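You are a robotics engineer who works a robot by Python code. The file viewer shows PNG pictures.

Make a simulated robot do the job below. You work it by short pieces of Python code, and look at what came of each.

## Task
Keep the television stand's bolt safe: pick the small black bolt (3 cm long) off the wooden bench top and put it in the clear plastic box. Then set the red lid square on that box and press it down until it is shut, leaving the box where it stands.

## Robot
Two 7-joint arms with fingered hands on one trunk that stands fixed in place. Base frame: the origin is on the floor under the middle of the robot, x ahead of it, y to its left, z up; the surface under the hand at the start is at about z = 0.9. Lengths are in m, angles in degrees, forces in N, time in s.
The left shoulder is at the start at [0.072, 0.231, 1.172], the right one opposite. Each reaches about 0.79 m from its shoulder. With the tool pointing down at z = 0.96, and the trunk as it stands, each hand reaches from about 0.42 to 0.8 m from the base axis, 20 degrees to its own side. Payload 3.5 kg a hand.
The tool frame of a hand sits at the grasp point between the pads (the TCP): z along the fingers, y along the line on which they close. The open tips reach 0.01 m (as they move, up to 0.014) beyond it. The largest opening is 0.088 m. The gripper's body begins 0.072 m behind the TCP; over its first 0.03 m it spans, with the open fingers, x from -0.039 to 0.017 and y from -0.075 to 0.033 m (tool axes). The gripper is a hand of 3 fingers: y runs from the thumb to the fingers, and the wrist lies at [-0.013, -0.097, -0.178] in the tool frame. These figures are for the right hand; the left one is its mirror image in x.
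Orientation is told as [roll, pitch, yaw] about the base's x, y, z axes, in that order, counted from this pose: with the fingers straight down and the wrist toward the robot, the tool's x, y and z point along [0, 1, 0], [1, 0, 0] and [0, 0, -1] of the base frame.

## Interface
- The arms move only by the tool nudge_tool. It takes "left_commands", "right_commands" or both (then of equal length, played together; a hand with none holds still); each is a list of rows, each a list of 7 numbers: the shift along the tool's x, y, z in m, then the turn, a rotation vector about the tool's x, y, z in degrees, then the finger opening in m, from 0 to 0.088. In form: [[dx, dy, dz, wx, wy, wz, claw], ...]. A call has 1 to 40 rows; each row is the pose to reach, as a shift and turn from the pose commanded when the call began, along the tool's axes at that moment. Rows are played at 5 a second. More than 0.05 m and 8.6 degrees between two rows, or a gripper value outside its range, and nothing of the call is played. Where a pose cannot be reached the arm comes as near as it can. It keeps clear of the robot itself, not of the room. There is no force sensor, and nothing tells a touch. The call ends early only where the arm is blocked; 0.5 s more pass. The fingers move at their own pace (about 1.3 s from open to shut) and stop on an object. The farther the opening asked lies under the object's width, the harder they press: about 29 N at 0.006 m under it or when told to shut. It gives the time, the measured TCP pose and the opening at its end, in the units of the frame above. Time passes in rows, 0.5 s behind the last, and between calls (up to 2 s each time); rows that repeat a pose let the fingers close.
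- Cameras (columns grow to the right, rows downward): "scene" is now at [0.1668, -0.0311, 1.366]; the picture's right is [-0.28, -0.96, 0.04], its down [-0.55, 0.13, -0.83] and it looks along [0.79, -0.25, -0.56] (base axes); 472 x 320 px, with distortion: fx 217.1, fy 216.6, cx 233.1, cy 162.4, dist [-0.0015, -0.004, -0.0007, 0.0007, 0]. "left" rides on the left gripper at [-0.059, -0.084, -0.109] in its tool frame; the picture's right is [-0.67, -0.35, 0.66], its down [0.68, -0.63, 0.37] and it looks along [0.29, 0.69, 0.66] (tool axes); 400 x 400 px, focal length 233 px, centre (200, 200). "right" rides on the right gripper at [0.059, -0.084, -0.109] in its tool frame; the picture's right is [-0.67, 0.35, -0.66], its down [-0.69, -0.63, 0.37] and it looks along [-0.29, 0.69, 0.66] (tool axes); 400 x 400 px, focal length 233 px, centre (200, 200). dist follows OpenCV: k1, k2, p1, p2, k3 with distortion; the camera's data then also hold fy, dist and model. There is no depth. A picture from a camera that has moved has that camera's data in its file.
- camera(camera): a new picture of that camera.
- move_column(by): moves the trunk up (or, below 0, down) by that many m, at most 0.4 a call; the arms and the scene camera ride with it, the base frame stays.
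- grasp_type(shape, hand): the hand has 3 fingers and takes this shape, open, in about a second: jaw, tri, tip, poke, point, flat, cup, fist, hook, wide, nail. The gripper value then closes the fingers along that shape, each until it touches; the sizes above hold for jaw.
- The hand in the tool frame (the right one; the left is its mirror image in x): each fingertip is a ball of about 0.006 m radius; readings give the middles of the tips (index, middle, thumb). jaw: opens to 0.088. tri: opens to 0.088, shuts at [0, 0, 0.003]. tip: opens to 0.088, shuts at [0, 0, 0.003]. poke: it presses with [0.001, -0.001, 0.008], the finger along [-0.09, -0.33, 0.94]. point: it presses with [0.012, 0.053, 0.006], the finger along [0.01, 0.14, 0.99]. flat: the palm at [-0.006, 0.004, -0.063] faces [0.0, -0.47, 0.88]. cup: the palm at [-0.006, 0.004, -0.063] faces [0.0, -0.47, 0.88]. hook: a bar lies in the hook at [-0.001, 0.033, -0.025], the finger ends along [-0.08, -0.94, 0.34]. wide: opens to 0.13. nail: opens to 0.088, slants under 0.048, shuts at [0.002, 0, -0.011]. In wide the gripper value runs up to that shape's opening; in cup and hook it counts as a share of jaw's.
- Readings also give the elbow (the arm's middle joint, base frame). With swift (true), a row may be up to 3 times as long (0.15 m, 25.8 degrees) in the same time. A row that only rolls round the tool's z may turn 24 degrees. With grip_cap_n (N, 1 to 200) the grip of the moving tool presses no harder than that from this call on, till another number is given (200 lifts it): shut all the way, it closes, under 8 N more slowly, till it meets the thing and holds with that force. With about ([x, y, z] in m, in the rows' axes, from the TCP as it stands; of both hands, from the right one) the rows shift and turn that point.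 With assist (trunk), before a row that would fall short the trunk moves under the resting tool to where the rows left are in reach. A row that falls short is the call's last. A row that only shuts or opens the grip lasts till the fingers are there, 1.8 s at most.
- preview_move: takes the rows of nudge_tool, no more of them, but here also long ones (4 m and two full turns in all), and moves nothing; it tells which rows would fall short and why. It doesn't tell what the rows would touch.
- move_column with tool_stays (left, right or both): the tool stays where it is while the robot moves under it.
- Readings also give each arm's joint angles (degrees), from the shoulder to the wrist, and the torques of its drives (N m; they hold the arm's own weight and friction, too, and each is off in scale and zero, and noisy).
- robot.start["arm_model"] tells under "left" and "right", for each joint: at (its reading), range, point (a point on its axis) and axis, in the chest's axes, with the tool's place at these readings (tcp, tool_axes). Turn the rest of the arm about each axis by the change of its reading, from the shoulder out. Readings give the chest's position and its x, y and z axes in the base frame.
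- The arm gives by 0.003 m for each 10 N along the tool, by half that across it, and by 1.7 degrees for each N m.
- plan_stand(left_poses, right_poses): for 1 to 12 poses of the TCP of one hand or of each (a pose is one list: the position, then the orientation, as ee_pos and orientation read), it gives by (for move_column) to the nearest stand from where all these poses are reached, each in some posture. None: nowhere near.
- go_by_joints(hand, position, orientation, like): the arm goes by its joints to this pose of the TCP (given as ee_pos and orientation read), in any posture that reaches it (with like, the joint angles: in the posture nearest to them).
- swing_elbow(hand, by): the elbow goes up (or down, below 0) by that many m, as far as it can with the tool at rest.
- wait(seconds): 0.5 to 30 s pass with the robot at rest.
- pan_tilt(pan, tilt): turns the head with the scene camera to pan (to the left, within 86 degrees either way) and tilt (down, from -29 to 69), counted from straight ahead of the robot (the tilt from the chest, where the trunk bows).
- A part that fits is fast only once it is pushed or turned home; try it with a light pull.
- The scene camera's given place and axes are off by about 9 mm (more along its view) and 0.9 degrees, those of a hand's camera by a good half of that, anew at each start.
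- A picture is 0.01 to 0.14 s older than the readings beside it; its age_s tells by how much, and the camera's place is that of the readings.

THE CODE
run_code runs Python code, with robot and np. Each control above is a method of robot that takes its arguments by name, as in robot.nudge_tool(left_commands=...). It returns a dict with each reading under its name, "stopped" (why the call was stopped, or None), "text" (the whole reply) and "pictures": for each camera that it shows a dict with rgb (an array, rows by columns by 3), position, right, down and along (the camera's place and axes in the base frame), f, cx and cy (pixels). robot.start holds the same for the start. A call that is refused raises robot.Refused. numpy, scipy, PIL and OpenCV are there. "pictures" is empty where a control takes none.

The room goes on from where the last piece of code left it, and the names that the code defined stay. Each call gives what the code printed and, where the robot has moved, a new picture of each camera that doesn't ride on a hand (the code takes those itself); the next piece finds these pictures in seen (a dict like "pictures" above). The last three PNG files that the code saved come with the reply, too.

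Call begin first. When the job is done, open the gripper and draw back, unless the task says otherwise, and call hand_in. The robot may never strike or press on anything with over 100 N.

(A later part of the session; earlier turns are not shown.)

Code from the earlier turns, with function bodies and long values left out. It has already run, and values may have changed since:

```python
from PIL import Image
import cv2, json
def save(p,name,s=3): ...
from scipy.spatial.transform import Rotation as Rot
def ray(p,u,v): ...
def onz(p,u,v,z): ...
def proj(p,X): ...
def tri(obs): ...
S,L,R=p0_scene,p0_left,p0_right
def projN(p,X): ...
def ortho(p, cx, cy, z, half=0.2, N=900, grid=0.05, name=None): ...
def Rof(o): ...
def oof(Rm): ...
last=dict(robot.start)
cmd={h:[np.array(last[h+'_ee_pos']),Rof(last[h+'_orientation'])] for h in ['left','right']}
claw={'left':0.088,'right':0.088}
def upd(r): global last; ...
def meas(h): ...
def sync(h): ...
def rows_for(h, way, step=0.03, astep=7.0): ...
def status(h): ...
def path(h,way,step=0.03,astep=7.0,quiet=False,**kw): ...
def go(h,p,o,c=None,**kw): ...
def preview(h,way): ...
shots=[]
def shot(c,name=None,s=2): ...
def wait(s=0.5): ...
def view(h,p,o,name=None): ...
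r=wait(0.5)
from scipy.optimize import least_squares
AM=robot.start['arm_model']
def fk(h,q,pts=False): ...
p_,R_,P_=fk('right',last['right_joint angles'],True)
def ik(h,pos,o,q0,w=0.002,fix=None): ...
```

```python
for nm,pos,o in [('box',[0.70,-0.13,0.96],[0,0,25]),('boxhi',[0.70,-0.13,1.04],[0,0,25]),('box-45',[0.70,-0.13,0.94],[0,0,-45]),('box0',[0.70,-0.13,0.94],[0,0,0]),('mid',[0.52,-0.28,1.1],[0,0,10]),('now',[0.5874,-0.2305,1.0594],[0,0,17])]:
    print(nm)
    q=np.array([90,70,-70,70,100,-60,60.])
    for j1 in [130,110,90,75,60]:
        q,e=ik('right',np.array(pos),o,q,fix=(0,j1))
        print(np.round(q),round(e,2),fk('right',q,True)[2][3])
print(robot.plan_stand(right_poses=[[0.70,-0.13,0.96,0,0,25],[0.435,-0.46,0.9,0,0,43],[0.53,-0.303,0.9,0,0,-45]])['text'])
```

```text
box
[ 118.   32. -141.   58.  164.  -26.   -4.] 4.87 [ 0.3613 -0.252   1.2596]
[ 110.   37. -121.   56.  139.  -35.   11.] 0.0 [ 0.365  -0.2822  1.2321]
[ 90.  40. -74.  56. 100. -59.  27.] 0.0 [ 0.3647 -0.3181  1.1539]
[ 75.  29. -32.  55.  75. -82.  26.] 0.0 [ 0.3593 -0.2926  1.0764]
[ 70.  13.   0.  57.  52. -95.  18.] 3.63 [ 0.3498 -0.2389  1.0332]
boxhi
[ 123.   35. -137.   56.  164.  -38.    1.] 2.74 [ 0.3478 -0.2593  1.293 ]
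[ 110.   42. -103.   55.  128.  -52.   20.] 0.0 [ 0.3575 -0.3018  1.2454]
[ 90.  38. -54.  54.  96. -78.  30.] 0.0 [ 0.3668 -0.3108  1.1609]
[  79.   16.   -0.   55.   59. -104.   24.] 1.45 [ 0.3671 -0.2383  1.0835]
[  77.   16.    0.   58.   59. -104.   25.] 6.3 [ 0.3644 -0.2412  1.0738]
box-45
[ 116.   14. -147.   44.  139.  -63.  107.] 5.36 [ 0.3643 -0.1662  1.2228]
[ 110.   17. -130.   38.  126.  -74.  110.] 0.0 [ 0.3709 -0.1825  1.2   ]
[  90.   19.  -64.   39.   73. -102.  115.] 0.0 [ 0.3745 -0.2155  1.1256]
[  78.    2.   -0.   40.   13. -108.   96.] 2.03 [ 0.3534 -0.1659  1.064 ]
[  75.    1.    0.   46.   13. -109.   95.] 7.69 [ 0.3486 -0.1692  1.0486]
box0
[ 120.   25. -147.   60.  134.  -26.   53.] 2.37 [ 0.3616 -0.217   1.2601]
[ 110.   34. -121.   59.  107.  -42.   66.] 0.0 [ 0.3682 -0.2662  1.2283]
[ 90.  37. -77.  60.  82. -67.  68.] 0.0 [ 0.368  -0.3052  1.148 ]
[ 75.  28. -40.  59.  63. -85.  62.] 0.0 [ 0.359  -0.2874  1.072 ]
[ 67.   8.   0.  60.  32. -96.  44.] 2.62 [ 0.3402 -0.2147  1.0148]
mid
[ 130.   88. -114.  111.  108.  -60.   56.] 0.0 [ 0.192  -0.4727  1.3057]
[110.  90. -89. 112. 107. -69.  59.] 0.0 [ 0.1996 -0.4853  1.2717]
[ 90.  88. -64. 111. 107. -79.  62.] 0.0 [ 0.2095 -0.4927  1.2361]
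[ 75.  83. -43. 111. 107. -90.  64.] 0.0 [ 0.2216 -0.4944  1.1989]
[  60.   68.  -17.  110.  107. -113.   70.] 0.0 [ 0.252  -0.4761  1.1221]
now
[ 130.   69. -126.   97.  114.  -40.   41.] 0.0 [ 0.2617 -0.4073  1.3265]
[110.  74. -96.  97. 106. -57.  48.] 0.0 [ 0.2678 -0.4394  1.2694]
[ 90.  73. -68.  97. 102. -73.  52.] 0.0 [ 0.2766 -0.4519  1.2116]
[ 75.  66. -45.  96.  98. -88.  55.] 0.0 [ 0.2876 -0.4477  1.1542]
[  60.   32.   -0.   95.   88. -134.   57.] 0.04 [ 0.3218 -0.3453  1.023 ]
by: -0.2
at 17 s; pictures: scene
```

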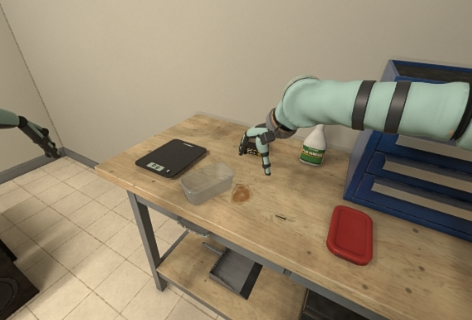

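```python
def path(h,way,step=0.03,astep=7.0,quiet=False,**kw):
    rows,pc,Rc=rows_for(h,way,step,astep)
    assert len(rows)<=40,len(rows)
    r=upd(robot.nudge_tool(**{h+'_commands':rows},**kw))
    claw[h]=way[-1][2]
    cmd[h]=[pc,Rc]
    keys=[k for k in r.keys()]
    extra=[l for l in r['text'].split('\n') if l.split(':')[0] not in keys]
    if extra: print('EXTRA',extra)
    err=np.linalg.norm(meas(h)[0]-pc)
    if r['stopped'] or err>0.012 or any('short' in l for l in extra):
        print('STOPPED/SHORT',r['stopped'],err); sync(h); status(h); raise RuntimeError('short')
    if not quiet: status(h)
    return r
def status(h): 
    print(h,'t',last['time'],'pos',last[h+'_ee_pos'],'ori',last[h+'_orientation'],'open',last[h+'_opening'],'elb',last[h+'_elbow'],'q',last[h+'_joint angles'])
sync('right')
path('right',[([0.50,-0.30,1.10],[0,0,10],0.088),([0.42,-0.35,1.17],[0,0,0],0.088)])
q=np.array(last['right_joint angles'])
q2,e=ik('right',np.array([0.44,-0.32,1.17]),[0,0,0],np.array([90,90,-60,110,120,-90,64.]),fix=(0,85))
print(q2,e)
for t in np.linspace(0,1,9):
    p_,R_,P_=fk('right',q+(q2-q)*t,True); print(p_,np.round(oof(R_)),P_[3])
```

```text
right t 18.8 pos [0.4218, -0.3518, 1.1688] ori [0.5, 0.0, 0.1] open 0.0875 elb [0.0942, -0.5137, 1.2627] q [-29.8, 111.1, 66.6, 114.4, 124.2, -89.3, 64.8]
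[ 85.0001 100.6701 -44.3633 119.6626 122.4181 -97.1452  75.0601] 5.347710076512968e-05
[ 0.4179 -0.3507  1.1713] [ 0. -0.  0.] [ 0.0913 -0.5147  1.2623]
[ 0.4172 -0.3592  1.1705] [ 0. -1. -2.] [ 0.0884 -0.5176  1.257 ]
[ 0.4181 -0.3644  1.1687] [ 1. -1. -3.] [ 0.0887 -0.5205  1.2506]
[ 0.4206 -0.3655  1.1664] [ 2. -1. -4.] [ 0.0925 -0.5228  1.2443]
[ 0.4244 -0.3622  1.1643] [ 2. -1. -4.] [ 0.0996 -0.5241  1.2393]
[ 0.4289 -0.355   1.1631] [ 3. -1. -3.] [ 0.1092 -0.524   1.2368]
[ 0.4335 -0.3447  1.1635] [ 2. -0. -2.] [ 0.1205 -0.5223  1.2375]
[ 0.4375 -0.3325  1.1657] [ 2. -0. -1.] [ 0.132  -0.519   1.2422]
[ 0.44 -0.32  1.17] [ 0. -0.  0.] [ 0.1424 -0.5141  1.251 ]
at 19 s; pictures: scene
```

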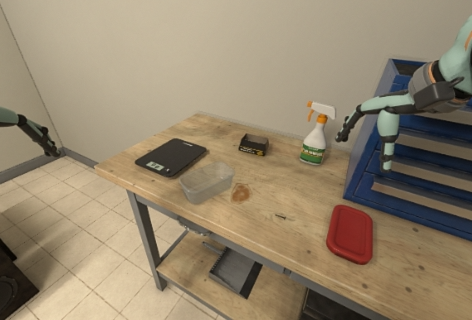

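```python
r=upd(robot.go_by_joints(hand='right',position=[0.44,-0.32,1.17],orientation=[0,0,0],like=[float(x) for x in q2])); print(r['text']); sync('right')
cmd['right']=[np.array([0.44,-0.32,1.17]),Rof([0,0,0])]
preview('right',[([0.62,-0.18,1.08],[0,0,-10],0.088),([0.70,-0.13,1.04],[0,0,25],0.088)])
```

```text
time: 21.8
left_ee_pos: [0.4993, 0.1605, 1.161]
left_orientation: [0.2, 0.0, -30.1]
left_opening: 0.0877
left_shape: jaw
left_fingertips: [[-0.005, 0.0488, 0.0016], [0.0093, 0.0494, 0.0026], [-0.0004, -0.0491, 0.0008]]
left_joint angles: [103.7, 75.7, -63.1, 109.6, 119.5, -85.5, 56.8]
left_joint torques: [10.74, 1.81, 6.09, -1.38, -0.24, 0.3, 0.18]
left_elbow: [0.2621, 0.4489, 1.2618]
right_ee_pos: [0.4398, -0.3197, 1.1704]
right_orientation: [0.2, 0.4, -0.2]
right_opening: 0.0875
right_shape: jaw
right_fingertips: [[0.0049, 0.0485, 0.002], [-0.0099, 0.0495, 0.0029], [0.0006, -0.05, 0.0007]]
right_joint angles: [84.9, 101.3, -43.1, 120.1, 123.8, -98.1, 75.7]
right_joint torques: [6.91, 3.14, 6.16, -1.83, -0.2, 0.1, 0.06]
right_elbow: [0.1408, -0.5119, 1.2511]
trunk travel left (down, up): [-0.225, 0.23]
chest position: [0.0159, -0.0017, 1.1446]
chest axes: [[0.9893, 0.0, -0.1457], [0.0, 1.0, 0.0003], [0.1457, -0.0003, 0.9893]]
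head pan, tilt: [-16.5, 26.2]
every row is in reach
right fingertips at the last pose, as now bent (base frame): [[0.742, -0.105, 1.038], [0.749, -0.117, 1.037], [0.655, -0.151, 1.039]]
at 22 s; pictures: scene
```

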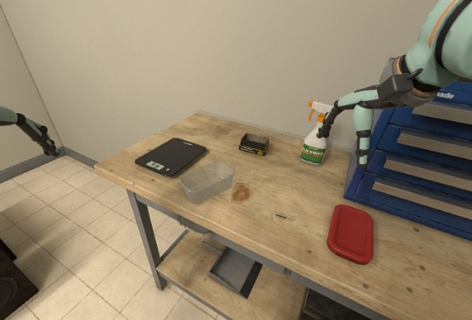

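```python
view('right',[0.62,-0.18,1.08],[0,0,-10],'a.png')
view('right',[0.70,-0.15,1.05],[0,0,25],'b.png')
view('right',[0.70,-0.07,1.06],[0,0,-30],'c.png')
```

```text
right t 25.3 pos [0.6213, -0.1815, 1.0813] ori [0.1, 0.2, -9.8] open 0.0875 elb [0.3335, -0.388, 1.1922] q [91.5, 55.3, -58.6, 89.1, 94.8, -104.2, 94.1]
right t 27.4 pos [0.7015, -0.1491, 1.049] ori [0.1, 0.1, 24.9] open 0.0875 elb [0.3649, -0.3263, 1.1528] q [88.3, 40.1, -48.4, 56.9, 94.7, -82.9, 31.0]
right t 30.6 pos [0.7004, -0.0689, 1.0598] ori [-0.3, 0.1, -30.0] open 0.0875 elb [0.3744, -0.1932, 1.1879] q [102.9, 18.8, -61.6, 38.6, 82.6, -105.7, 101.4]
at 31 s; pictures: scene, a.png, b.png, c.png
```

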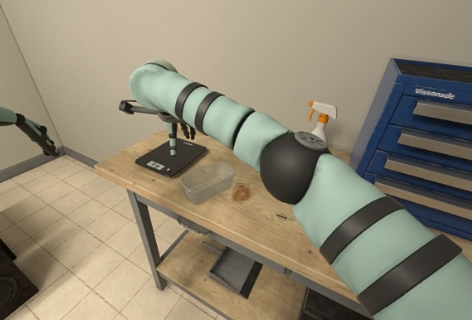

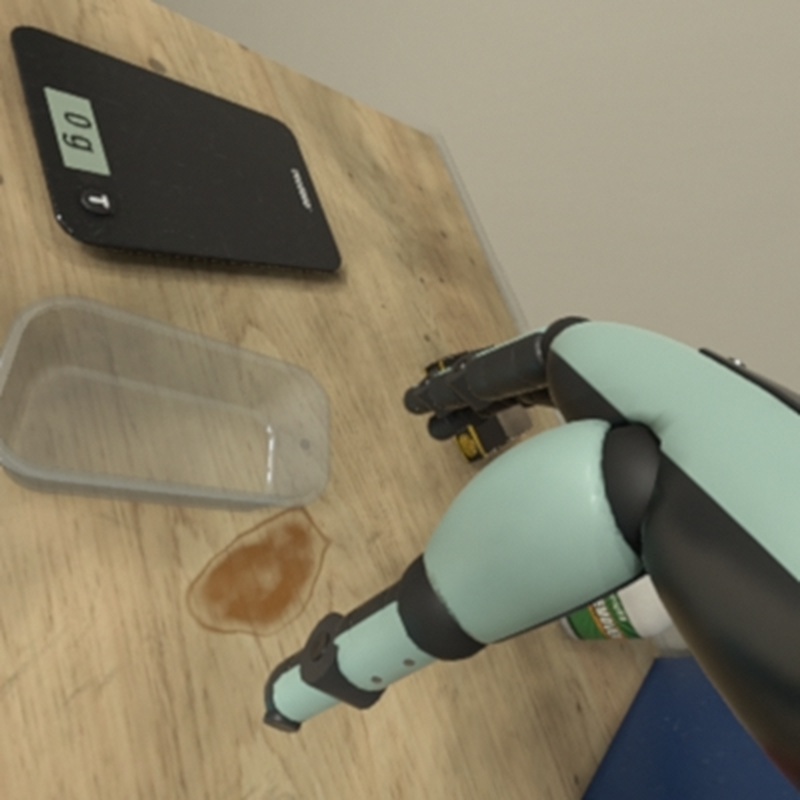

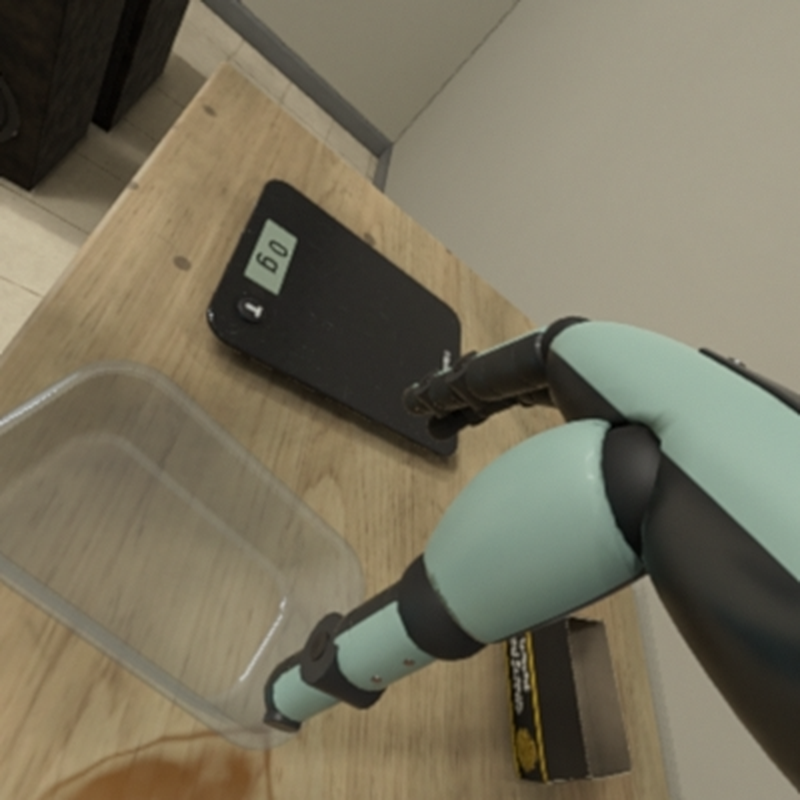

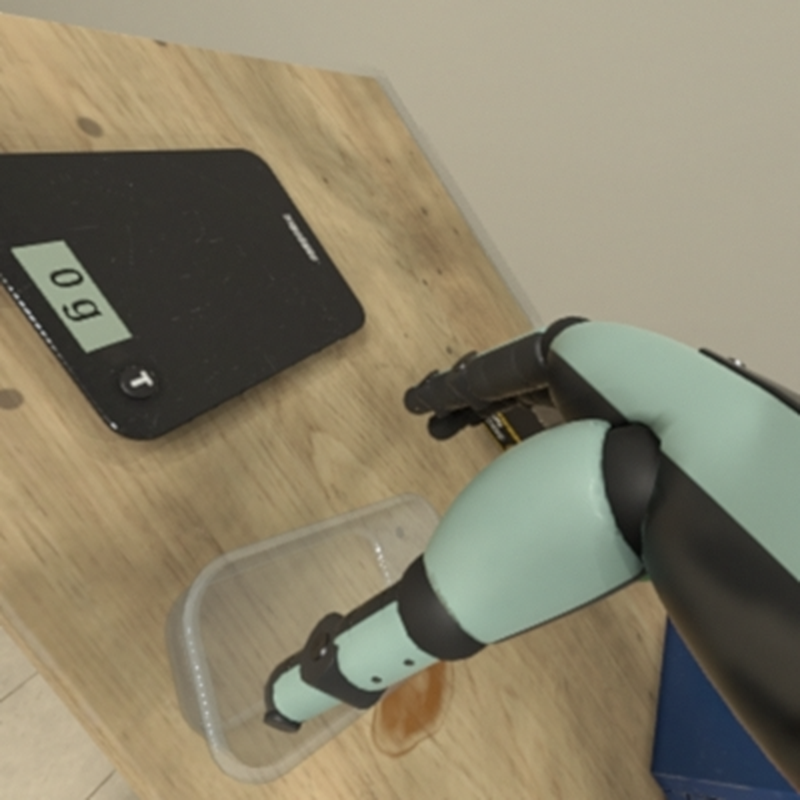

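```python
view('right',[0.60,-0.16,1.08],[0,20,0])
view('right',[0.55,-0.22,1.06],[20,10,0],'a.png')
view('right',[0.50,-0.27,1.06],[-20,0,0])
view('right',[0.47,-0.28,1.06],[0,-20,0])
view('right',[0.42,-0.40,1.06],[0,10,-15],'b.png')
view('right',[0.38,-0.44,1.04],[0,0,-10],'c.png')
```

```text
right t 33.6 pos [0.5976, -0.1599, 1.0811] ori [0.3, 19.9, 0.2] open 0.0875 elb [0.3578, -0.3437, 1.187] q [92.7, 46.3, -51.9, 72.5, 116.1, -121.0, 84.0]
right t 35.5 pos [0.5498, -0.2218, 1.0591] ori [19.8, 10.1, 0.0] open 0.0875 elb [0.2715, -0.4653, 1.1345] q [68.0, 67.2, -34.8, 100.7, 109.5, -96.0, 82.2]
right t 37.8 pos [0.4997, -0.2688, 1.0617] ori [-19.9, 0.0, 0.0] open 0.0875 elb [0.2632, -0.4694, 1.1781] q [77.5, 73.0, -49.4, 122.0, 100.3, -122.5, 95.8]
right t 39.8 pos [0.4703, -0.28, 1.0616] ori [-0.1, -20.0, 0.1] open 0.0875 elb [0.1537, -0.5254, 1.1864] q [46.3, 93.7, -26.3, 139.3, 70.9, -78.9, 93.9]
right t 42.0 pos [0.4204, -0.4022, 1.0596] ori [0.1, 9.9, -14.9] open 0.0875 elb [0.0883, -0.5188, 1.2617] q [42.9, 113.3, -27.0, 120.3, 115.5, -79.6, 72.3]
right t 44.0 pos [0.3782, -0.4404, 1.0412] ori [-0.1, 0.0, -9.9] open 0.0875 elb [0.0148, -0.4718, 1.329] q [46.8, 135.8, -51.4, 130.5, 103.1, -37.9, 51.0]
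at 44 s; pictures: scene, a.png, b.png, c.png
```

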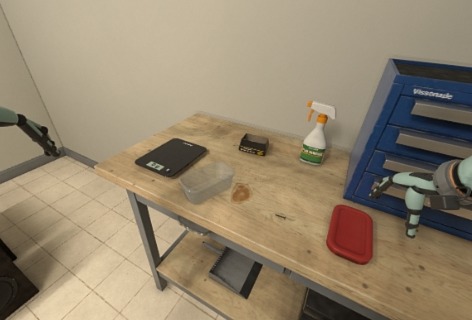

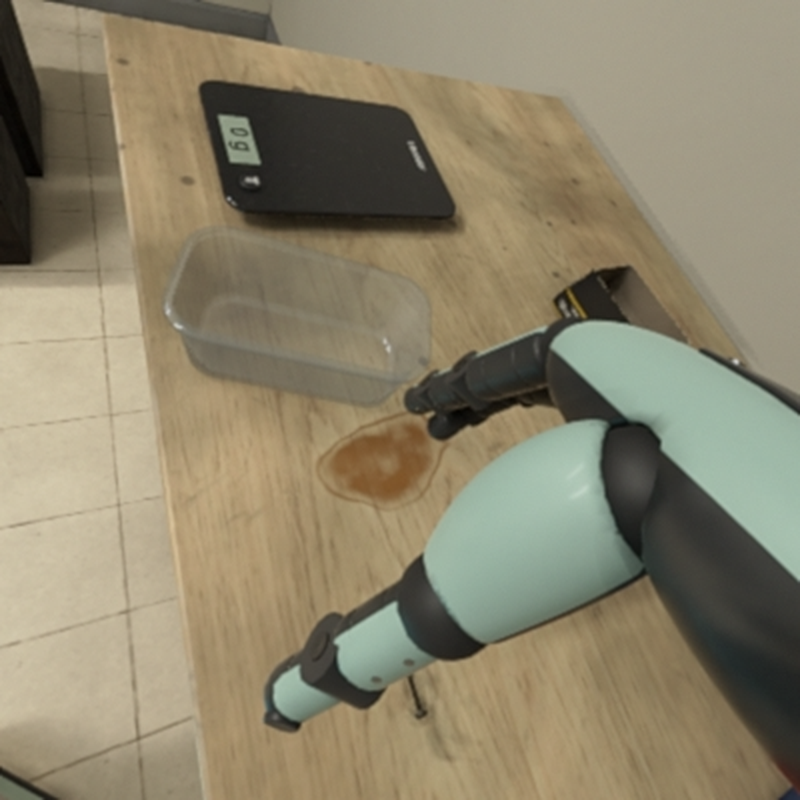

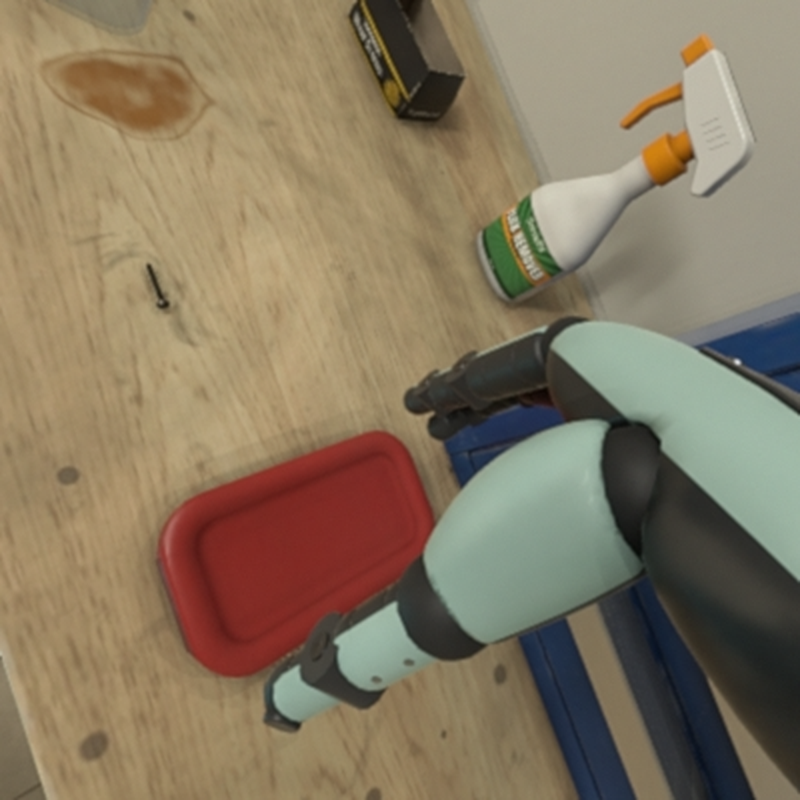

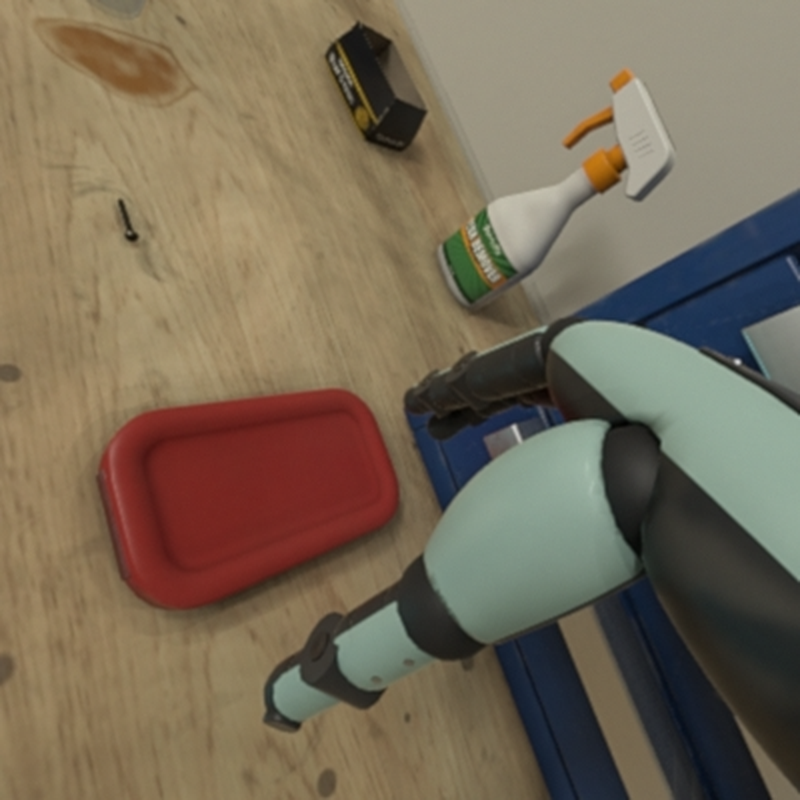

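```python
view('right',[0.50,-0.29,1.06],[0,0,-20])
RS=[p for p in shots if p['cam']=='right']
# static hand mask from the variance over views
st=np.stack([p['rgb'].astype(float) for p in RS])
handmask=np.zeros((400,400),np.uint8)
poly=np.array([[395,395],[465,340],[560,305],[700,335],[800,375],[800,800],[760,770],[640,600],[490,665],[380,720],[290,745],[250,720],[260,660],[390,570],[420,520],[470,465],[420,445]])//2
cv2.fillPoly(handmask,[poly.astype(np.int32)],1); handmask=cv2.dilate(handmask,np.ones((7,7)))
def campose(p): return np.array(p['position']),np.array([p['right'],p['down'],p['along']]).T
def corr(p,x,d=None):
    # x: mount correction in camera frame (3 transl m, 3 rot rad); d: per view base-frame perturbation
    o,C=campose(p)
    o2=o+C@x[:3]; C2=C@Rot.from_rotvec(x[3:6]).as_matrix()
    if d is not None: o2=o2+d[:3]; C2=Rot.from_rotvec(d[3:]).as_matrix()@C2
    q=dict(p); q['position']=o2; q['right'],q['down'],q['along']=C2.T
    return q
CX,CY,HALF,NN=0.62,-0.22,0.36,720
def woodmask(p):
    hsv=cv2.cvtColor(cv2.GaussianBlur(p['rgb'],(0,0),1.5),cv2.COLOR_RGB2HSV)
    m=((hsv[...,0]>8)&(hsv[...,0]<28)&(hsv[...,1]>55)&(hsv[...,2]>70)).astype(np.uint8)
    if p['cam']=='right': m[handmask>0]=0
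    if p['cam']=='left': m[handmask[:,::-1]>0]=0
    return m
def orth2(p,z):
    s=2*HALF/NN
    jj,ii=np.meshgrid(np.arange(NN),np.arange(NN))
    X=np.stack([CX+HALF-(ii+.5)*s, CY+HALF-(jj+.5)*s, np.full(ii.shape,z)],-1)
    u,v=projN(p,X); u=u.astype(np.float32);v=v.astype(np.float32)
    g=cv2.remap(cv2.cvtColor(p['rgb'],cv2.COLOR_RGB2GRAY).astype(np.float32),u,v,cv2.INTER_CUBIC)
    m=cv2.remap(woodmask(p),u,v,cv2.INTER_NEAREST)
    # on the bench only, not the box
    onb=((X[...,0]-0.535)*0.72+(X[...,1]+0.11)*-0.69)>0.02
    dist=np.linalg.norm(X-p['position'],axis=-1)
    m=m*onb*(dist<0.62 if p['cam']!='scene' else dist<0.9)
    g=np.log(np.clip(g,1,None)); g=cv2.GaussianBlur(g,(0,0),1.2)-cv2.GaussianBlur(g,(0,0),7)
    return g,m.astype(np.uint8),u,v
def match(PA,PB=None,z=0.89,srch=12,W=22,thr=0.72):
    O=[orth2(p,z) for p in PA]; out=[]
    for a in range(len(PA)):
        ma=cv2.erode(O[a][1],np.ones((2*W+5,2*W+5)),borderValue=0)
        for b in range(a+1,len(PA)):
            if PB is not None and not PB(a,b): continue
            mb=cv2.erode(O[b][1],np.ones((2*W+5,2*W+5)),borderValue=0)
            for i in range(W+srch+1,NN-W-srch-1,24):
                for j in range(W+srch+1,NN-W-srch-1,24):
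                    if not(ma[i,j] and mb[i,j]): continue
                    T=O[a][0][i-W:i+W+1,j-W:j+W+1]; I=O[b][0][i-W-srch:i+W+srch+1,j-W-srch:j+W+srch+1]
                    c=cv2.matchTemplate(I,T,cv2.TM_CCOEFF_NORMED); k=np.unravel_index(c.argmax(),c.shape)
                    if c[k]<thr or min(k)==0 or max(k)==2*srch: continue
                    w=c[k[0]-1:k[0]+2,k[1]-1:k[1]+2].astype(float)
                    g=np.array([w[2,1]-w[0,1],w[1,2]-w[1,0]])/2
                    hxy=(w[2,2]+w[0,0]-w[0,2]-w[2,0])/4
                    H=np.array([[w[2,1]+w[0,1]-2*w[1,1],hxy],[hxy,w[1,2]+w[1,0]-2*w[1,1]]])
                    ev=np.linalg.eigvalsh(-H)
                    if ev[0]<0.012: continue
                    d=-np.linalg.solve(H,g)
                    if np.abs(d).max()>1: continue
                    ib,jb=i+k[0]-srch+d[0],j+k[1]-srch+d[1]
                    s=2*HALF/NN
                    Xb=np.array([[CX+HALF-(ib+.5)*s,CY+HALF-(jb+.5)*s,z]]); ub,vb=projN(PA[b],Xb)
                    out.append((a,b,O[a][2][i,j],O[a][3][i,j],ub[0],vb[0]))
    return np.array(out)
M=match(RS); print(len(RS),len(M))
def back(p,u,v,z):
    x=(u-p['cx'])/p['f']; y=(v-p['cy'])/p.get('fy',p['f'])
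    d=x[:,None]*p['right']+y[:,None]*p['down']+p['along']
    return p['position']+d*((z-p['position'][2])/d[:,2])[:,None]
def solveR(PA,M,x0):
    n=len(PA); ia=M[:,0].astype(int); ib=M[:,1].astype(int)
    def f(x):
        A=np.zeros((len(M),3));B=A.copy()
        for k in range(n):
            q=corr(PA[k],x[:6],x[7+6*k:13+6*k])
            A[ia==k]=back(q,M[ia==k,2],M[ia==k,3],x[6]); B[ib==k]=back(q,M[ib==k,4],M[ib==k,5],x[6])
        e=((A-B)[:,:2]/0.001).ravel()
        e=e/np.sqrt(np.sqrt(1+e**2))
        d=x[7:].reshape(n,6)
        return np.r_[e*0.7,x[:3]/0.004,x[3:6]/0.007,(d[:,:3]/0.0004).ravel(),(d[:,3:]/0.0015).ravel()]
    s=least_squares(f,x0,x_scale=0.001)
    cov=np.linalg.inv(s.jac.T@s.jac)
    print('mount',s.x[:3]*1000,np.degrees(s.x[3:6]),'z',s.x[6],'sd',np.sqrt(np.diag(cov))[:7]*1000,'med',np.median(np.abs(s.fun[:2*len(M)])))
    return s.x
x0=np.zeros(7+6*len(RS)); x0[6]=0.89
xR=solveR(RS,M,x0)
```

```text
right t 46.5 pos [0.4999, -0.288, 1.0597] ori [0.1, 0.1, -20.0] open 0.0875 elb [0.2358, -0.491, 1.162] q [67.5, 77.6, -37.6, 120.7, 102.4, -117.2, 112.3]
17 4706
mount [ 3.3059 -3.4662  6.9167] [0.7658 0.0343 0.0493] z 0.9016725390471789 sd [0.5094 0.391  0.521  0.8712 0.7545 0.8385 0.6574] med 0.07498576922625519
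at 46 s; pictures: scene
```

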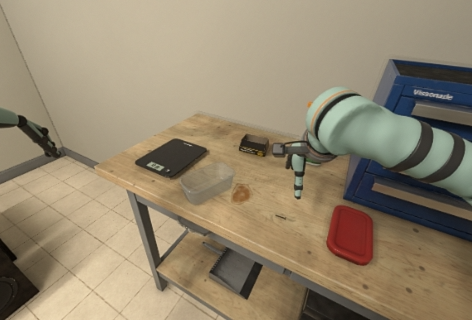

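```python
RC=[corr(p,xR[:6],xR[7+6*k:13+6*k]) for k,p in enumerate(RS)]
M=match(RC,z=xR[6],srch=5); print(len(M))
xR=solveR(RS,M,xR); print(xR[7:].reshape(-1,6)*1000)
RC=[corr(p,xR[:6],xR[7+6*k:13+6*k]) for k,p in enumerate(RS)]
ZT=xR[6]
def overlay(p,pts_list,name,s=3,crop=None):
    im=np.array(Image.fromarray(p['rgb']).resize((p['rgb'].shape[1]*s,p['rgb'].shape[0]*s),Image.LANCZOS))
    for pts,col,mode in pts_list:
        u,v=projN(p,np.atleast_2d(np.array(pts,float))); P=np.stack([(u+.5)*s-.5,(v+.5)*s-.5],1)
        if mode=='line': cv2.polylines(im,[np.round(P*16).astype(np.int32)],False,col,1,cv2.LINE_AA,4)
        elif mode=='dot':
            for x in P: cv2.circle(im,(int(round(x[0]*16)),int(round(x[1]*16))),16,col,-1,cv2.LINE_AA,4)
        else:
            for x,X in zip(P,np.atleast_2d(pts)):
                rad=mode*p['f']*s/((X-p['position'])@p['along']); cv2.circle(im,(int(x[0]),int(x[1])),int(rad),col,1,cv2.LINE_AA)
    if crop: im=im[crop[1]*s:crop[3]*s,crop[0]*s:crop[2]*s]
    if name: Image.fromarray(im).save(name)
    return im
p=RC[3]; tips=p['tp']+np.array(last['right_fingertips'])@p['tR'].T
overlay(p,[(tips,(255,0,0),0.006)],'a.png',s=4,crop=(100,150,300,400))
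ims=[ortho(RC[k],0.53,-0.30,ZT+0.002,0.03,N=400,grid=0.01) for k in (1,2,3,4,15,16)]
Image.fromarray(np.vstack([np.hstack(ims[:3]),np.hstack(ims[3:])])).save('b.png')
```

```text
4590
mount [ 3.3105 -3.2617  6.8341] [0.8128 0.0174 0.0432] z 0.9017236531811001 sd [0.5055 0.3732 0.5184 0.7807 0.7099 0.824  0.6582] med 0.06847010432643422
[[-0.7451 -0.3339 -0.0457 -1.4482  1.3301  0.1799]
 [-0.1291 -0.3825  0.1415 -1.688   0.2288  0.1105]
 [ 0.5902  0.3728  0.2836  1.6376 -0.5294  0.7708]
 [ 0.0379  0.4036 -0.3572  0.6219  0.5728 -0.2722]
 [ 0.0733  0.2974 -0.178   0.5923 -0.006  -0.9179]
 [ 0.0998 -0.0809 -0.2236 -0.0364  0.4376 -0.4061]
 [ 0.5978  0.2343  0.2554  0.4087 -1.8875 -0.1508]
 [-0.237   0.6613 -0.1713  1.7445  0.3094  0.0259]
 [-0.2219  0.2426 -0.1217  0.4959  1.0714  1.3832]
 [ 0.141  -0.5747 -0.1589 -0.425  -0.1873  1.5891]
 [ 0.0028 -0.7253  0.0008 -1.3293 -0.042  -0.3349]
 [-0.3441 -0.1847 -0.1347 -0.0181  1.4527 -0.7445]
 [ 0.3097 -0.1643  0.5277 -0.5556 -1.4216  1.1203]
 [-0.3007  0.2638 -0.5082  0.8416 -0.3173 -1.2297]
 [-0.3373  0.2381  0.1285 -0.0635  0.3035  1.8418]
 [ 0.2976 -0.2254  0.1502 -0.8226 -0.9996 -1.637 ]
 [ 0.1652 -0.0424  0.4116  0.6394  0.2643  0.7775]]
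at 46 s; pictures: a.png, b.png
```

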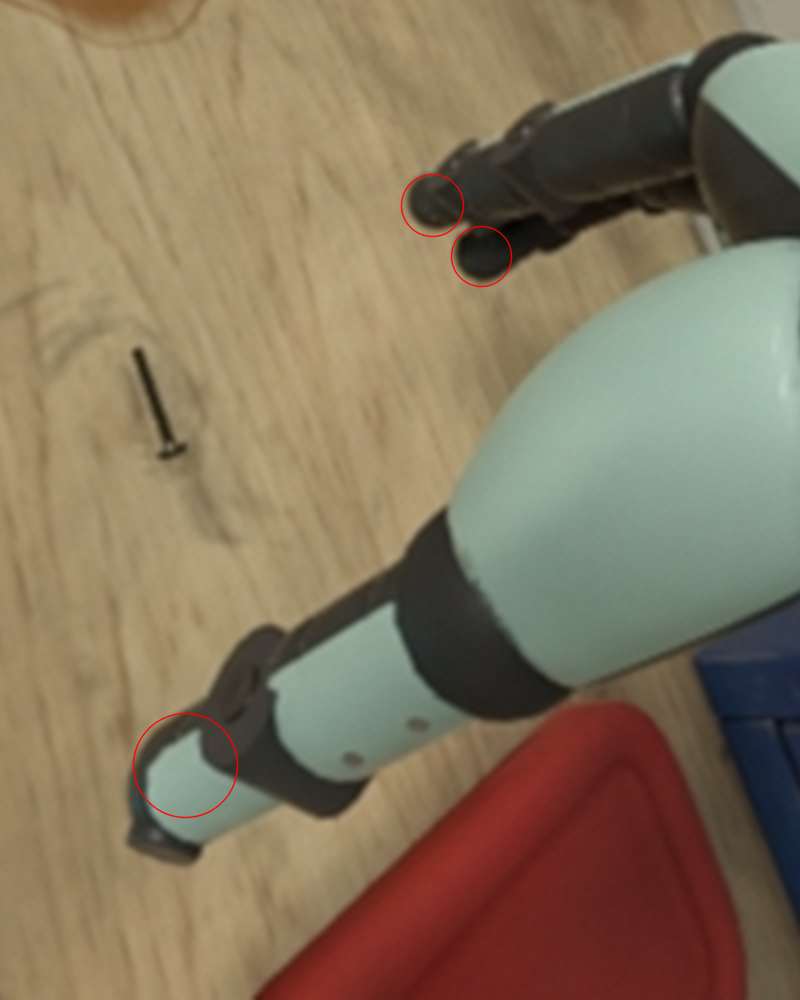

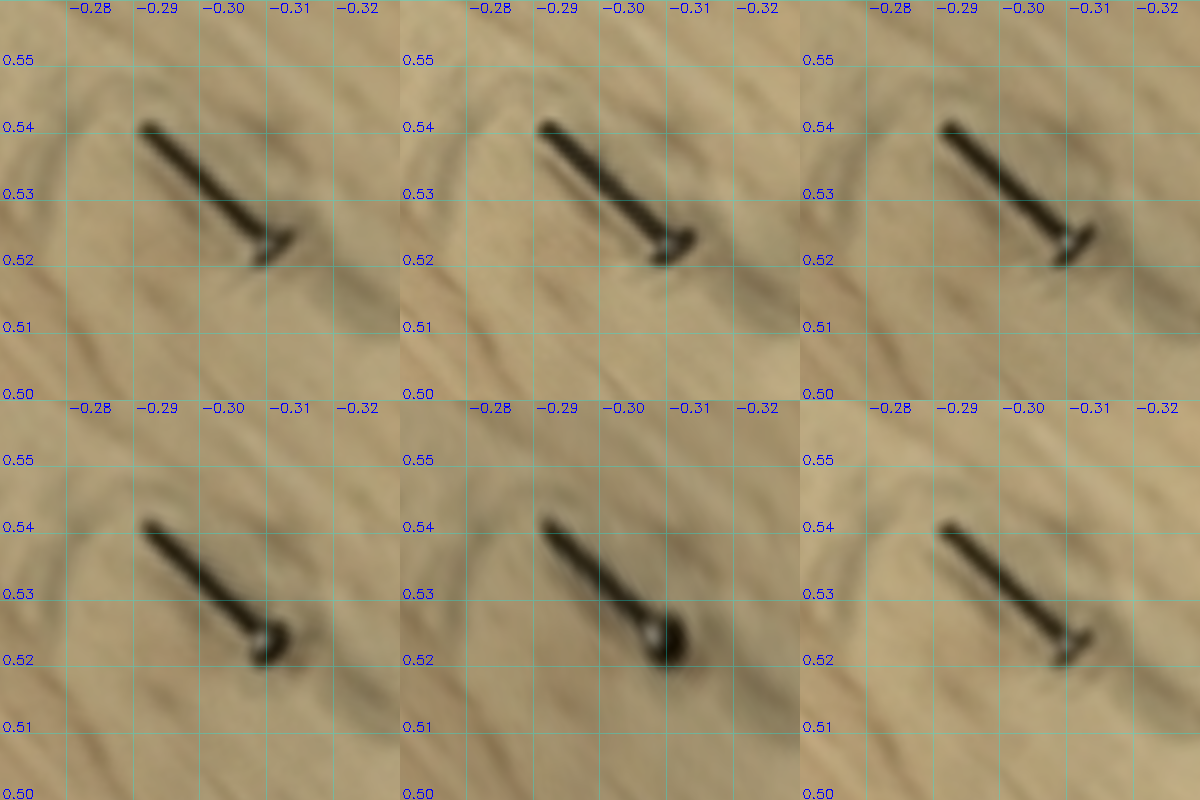

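```python
def enh(im):
    g=im.astype(np.float32); 
    return np.clip((g-cv2.GaussianBlur(g,(0,0),25))*2.5+cv2.GaussianBlur(g,(0,0),25),0,255).astype(np.uint8)
ks=(5,6,7,8,9,11)
for nm,z in (('a.png',0.955),('b.png',0.965)):
    ims=[enh(ortho(RC[k],0.69,-0.13,z,0.11,N=500,grid=0.02)) for k in ks]
    Image.fromarray(np.vstack([np.hstack(ims[:3]),np.hstack(ims[3:])])).save(nm)
ims=[(ortho(RC[k],0.435,-0.455,ZT+0.008,0.11,N=600,grid=0.02)) for k in (0,3,14,15)]
Image.fromarray(np.vstack([np.hstack(ims[:2]),np.hstack(ims[2:])])).save('c.png')
```

```text
at 46 s; pictures: a.png, b.png, c.png
```

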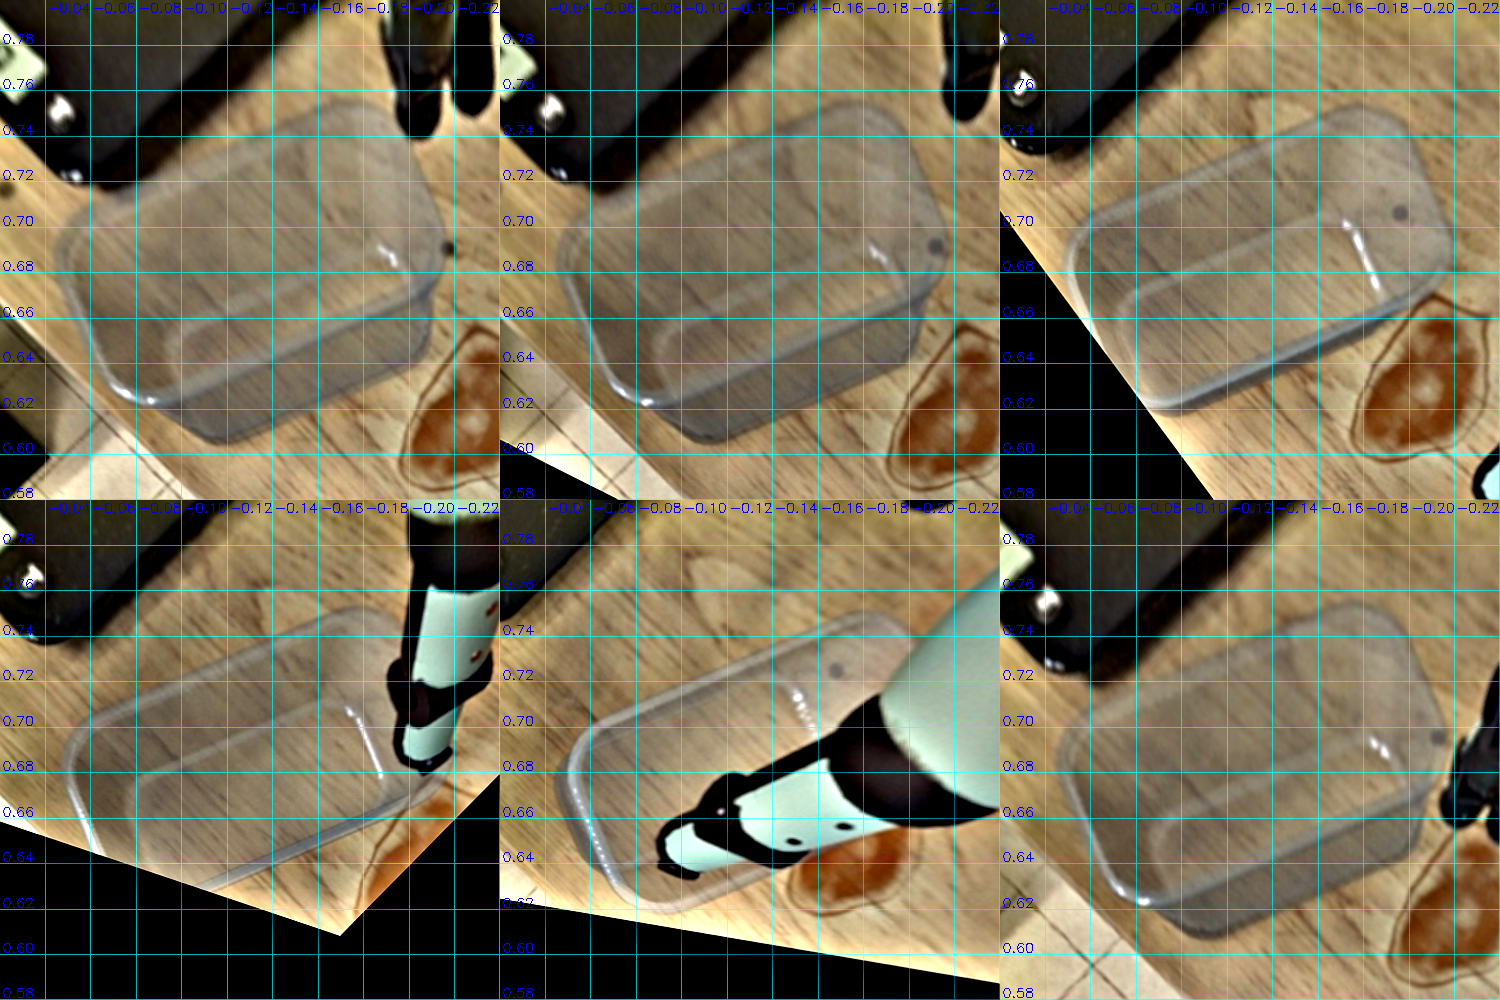

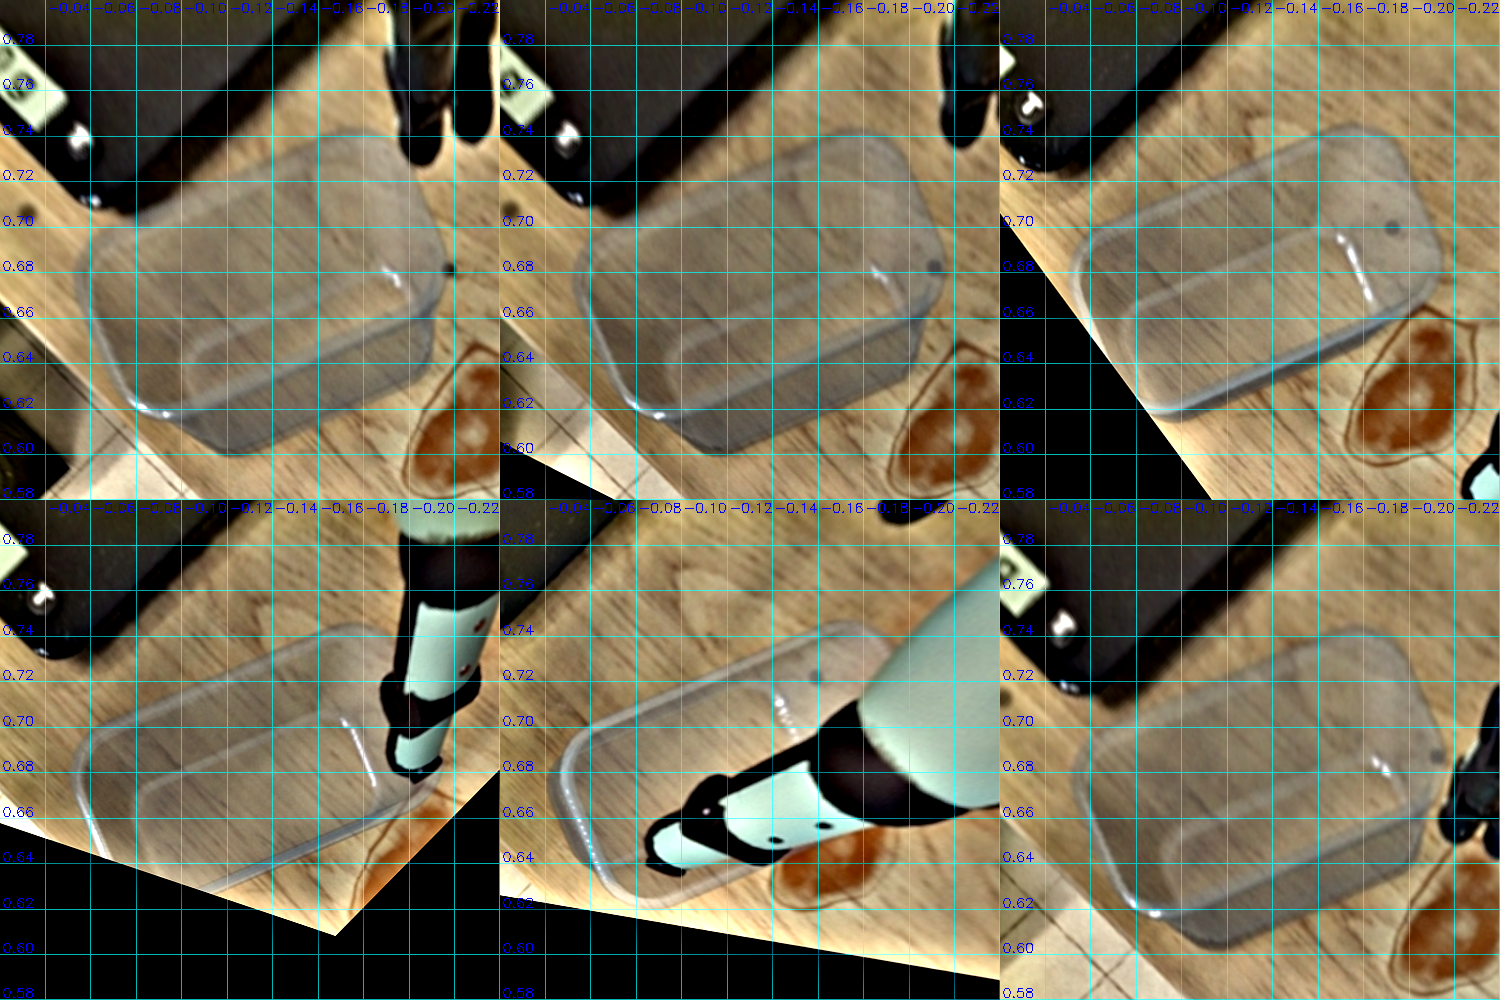

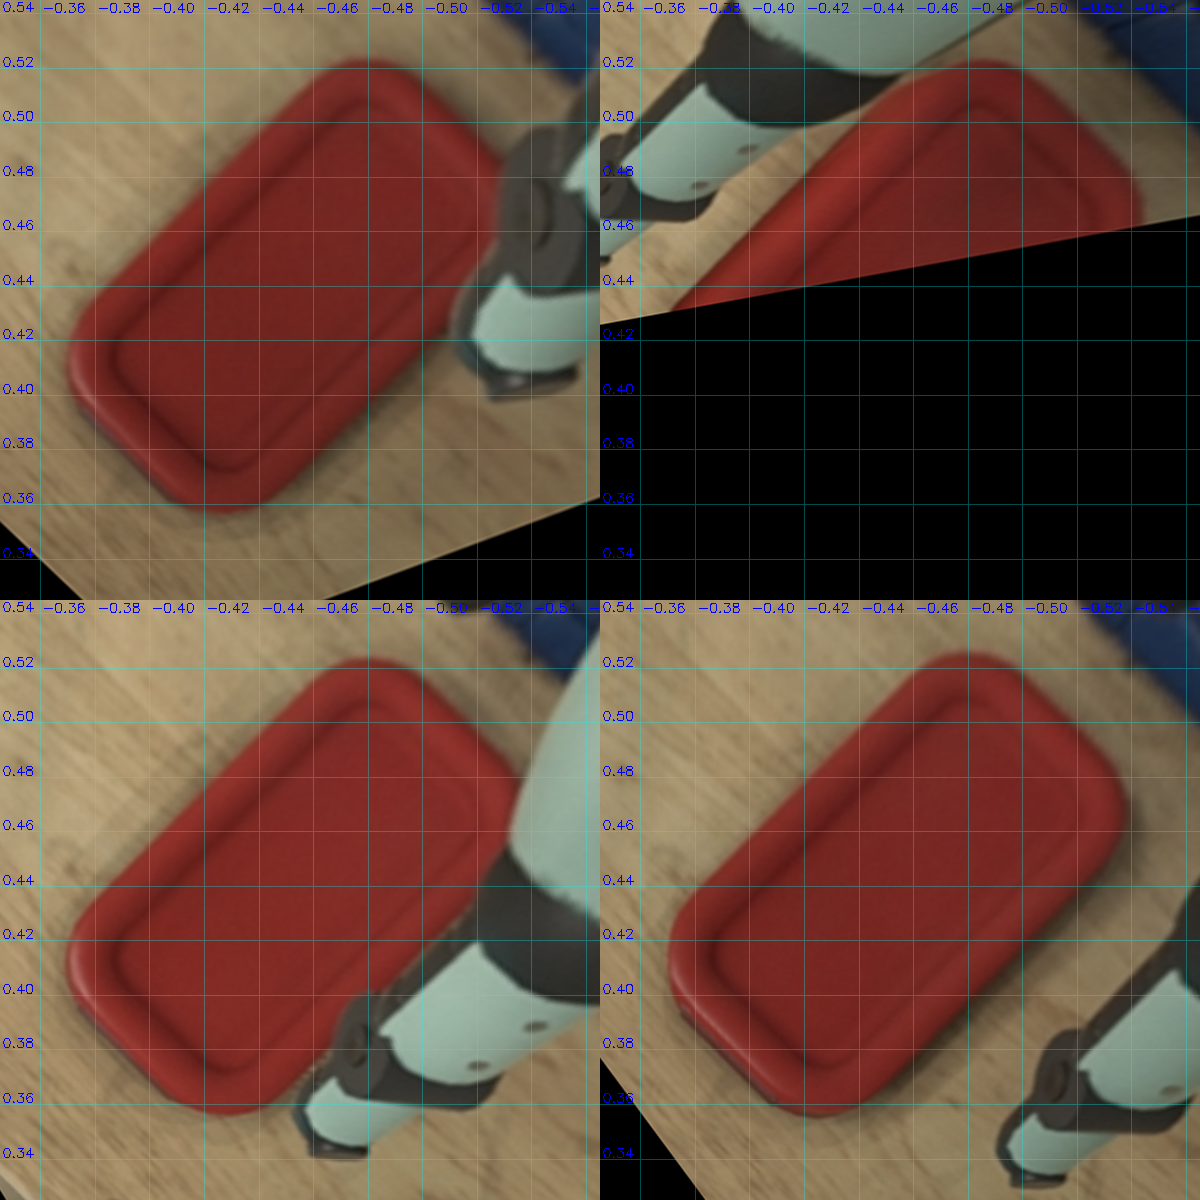

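```python
def rshot(name=None,s=2):
    p=shot('right',name,s); return corr(p,xR[:6])
go('right',[0.531,-0.302,0.98],[0,0,-43.5])
r=upd(robot.grasp_type(shape='nail',hand='right')); status('right'); print(last['right_fingertips'])
for c in (0.04,0.017):
    path('right',[(cmd['right'][0],cmd['right'][1],c)]*3); print(c,last['right_fingertips'])
wait(0.5); status('right'); print(last['right_fingertips'])
p=rshot()
tips=p['tp']+p['tips']@p['tR'].T
overlay(p,[(tips,(255,0,0),0.006)],'a.png',s=3);
```

```text
right t 48.4 pos [0.5309, -0.3012, 0.9803] ori [-0.2, 0.0, -43.6] open 0.0875 elb [0.2671, -0.467, 1.1344] q [68.6, 68.9, -51.9, 112.0, 95.1, -125.4, 139.2]
right t 49.3 pos [0.5311, -0.3011, 0.9798] ori [-0.2, 0.0, -43.6] open 0.0862 elb [0.2688, -0.4648, 1.1336] q [68.5, 68.8, -52.0, 111.9, 95.0, -125.4, 139.1]
[[-0.0003, 0.0478, 0.0029], [-0.0064, -0.0033, -0.0355], [0.0006, -0.05, 0.0007]]
right t 51.2 pos [0.5311, -0.3011, 0.9798] ori [-0.2, 0.0, -43.6] open 0.0407 elb [0.2688, -0.4648, 1.1336] q [68.5, 68.8, -52.0, 111.9, 95.0, -125.4, 139.1]
0.04 [[0.0015, 0.026, -0.0108], [-0.0077, -0.0033, -0.0385], [0.0002, -0.0267, -0.0114]]
right t 52.9 pos [0.5311, -0.3011, 0.9798] ori [-0.2, 0.0, -43.6] open 0.0164 elb [0.2688, -0.4648, 1.1336] q [68.5, 68.8, -52.0, 111.9, 95.0, -125.4, 139.1]
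0.017 [[0.0015, 0.0143, -0.0101], [-0.006, -0.0034, -0.0395], [0.0018, -0.0154, -0.0117]]
right t 53.4 pos [0.5311, -0.3011, 0.9798] ori [-0.2, 0.0, -43.6] open 0.0166 elb [0.2688, -0.4648, 1.1336] q [68.5, 68.8, -52.0, 111.9, 95.0, -125.4, 139.1]
[[0.0015, 0.0143, -0.0101], [-0.006, -0.0034, -0.0395], [0.0018, -0.0154, -0.0117]]
at 53 s; pictures: scene, a.png
```

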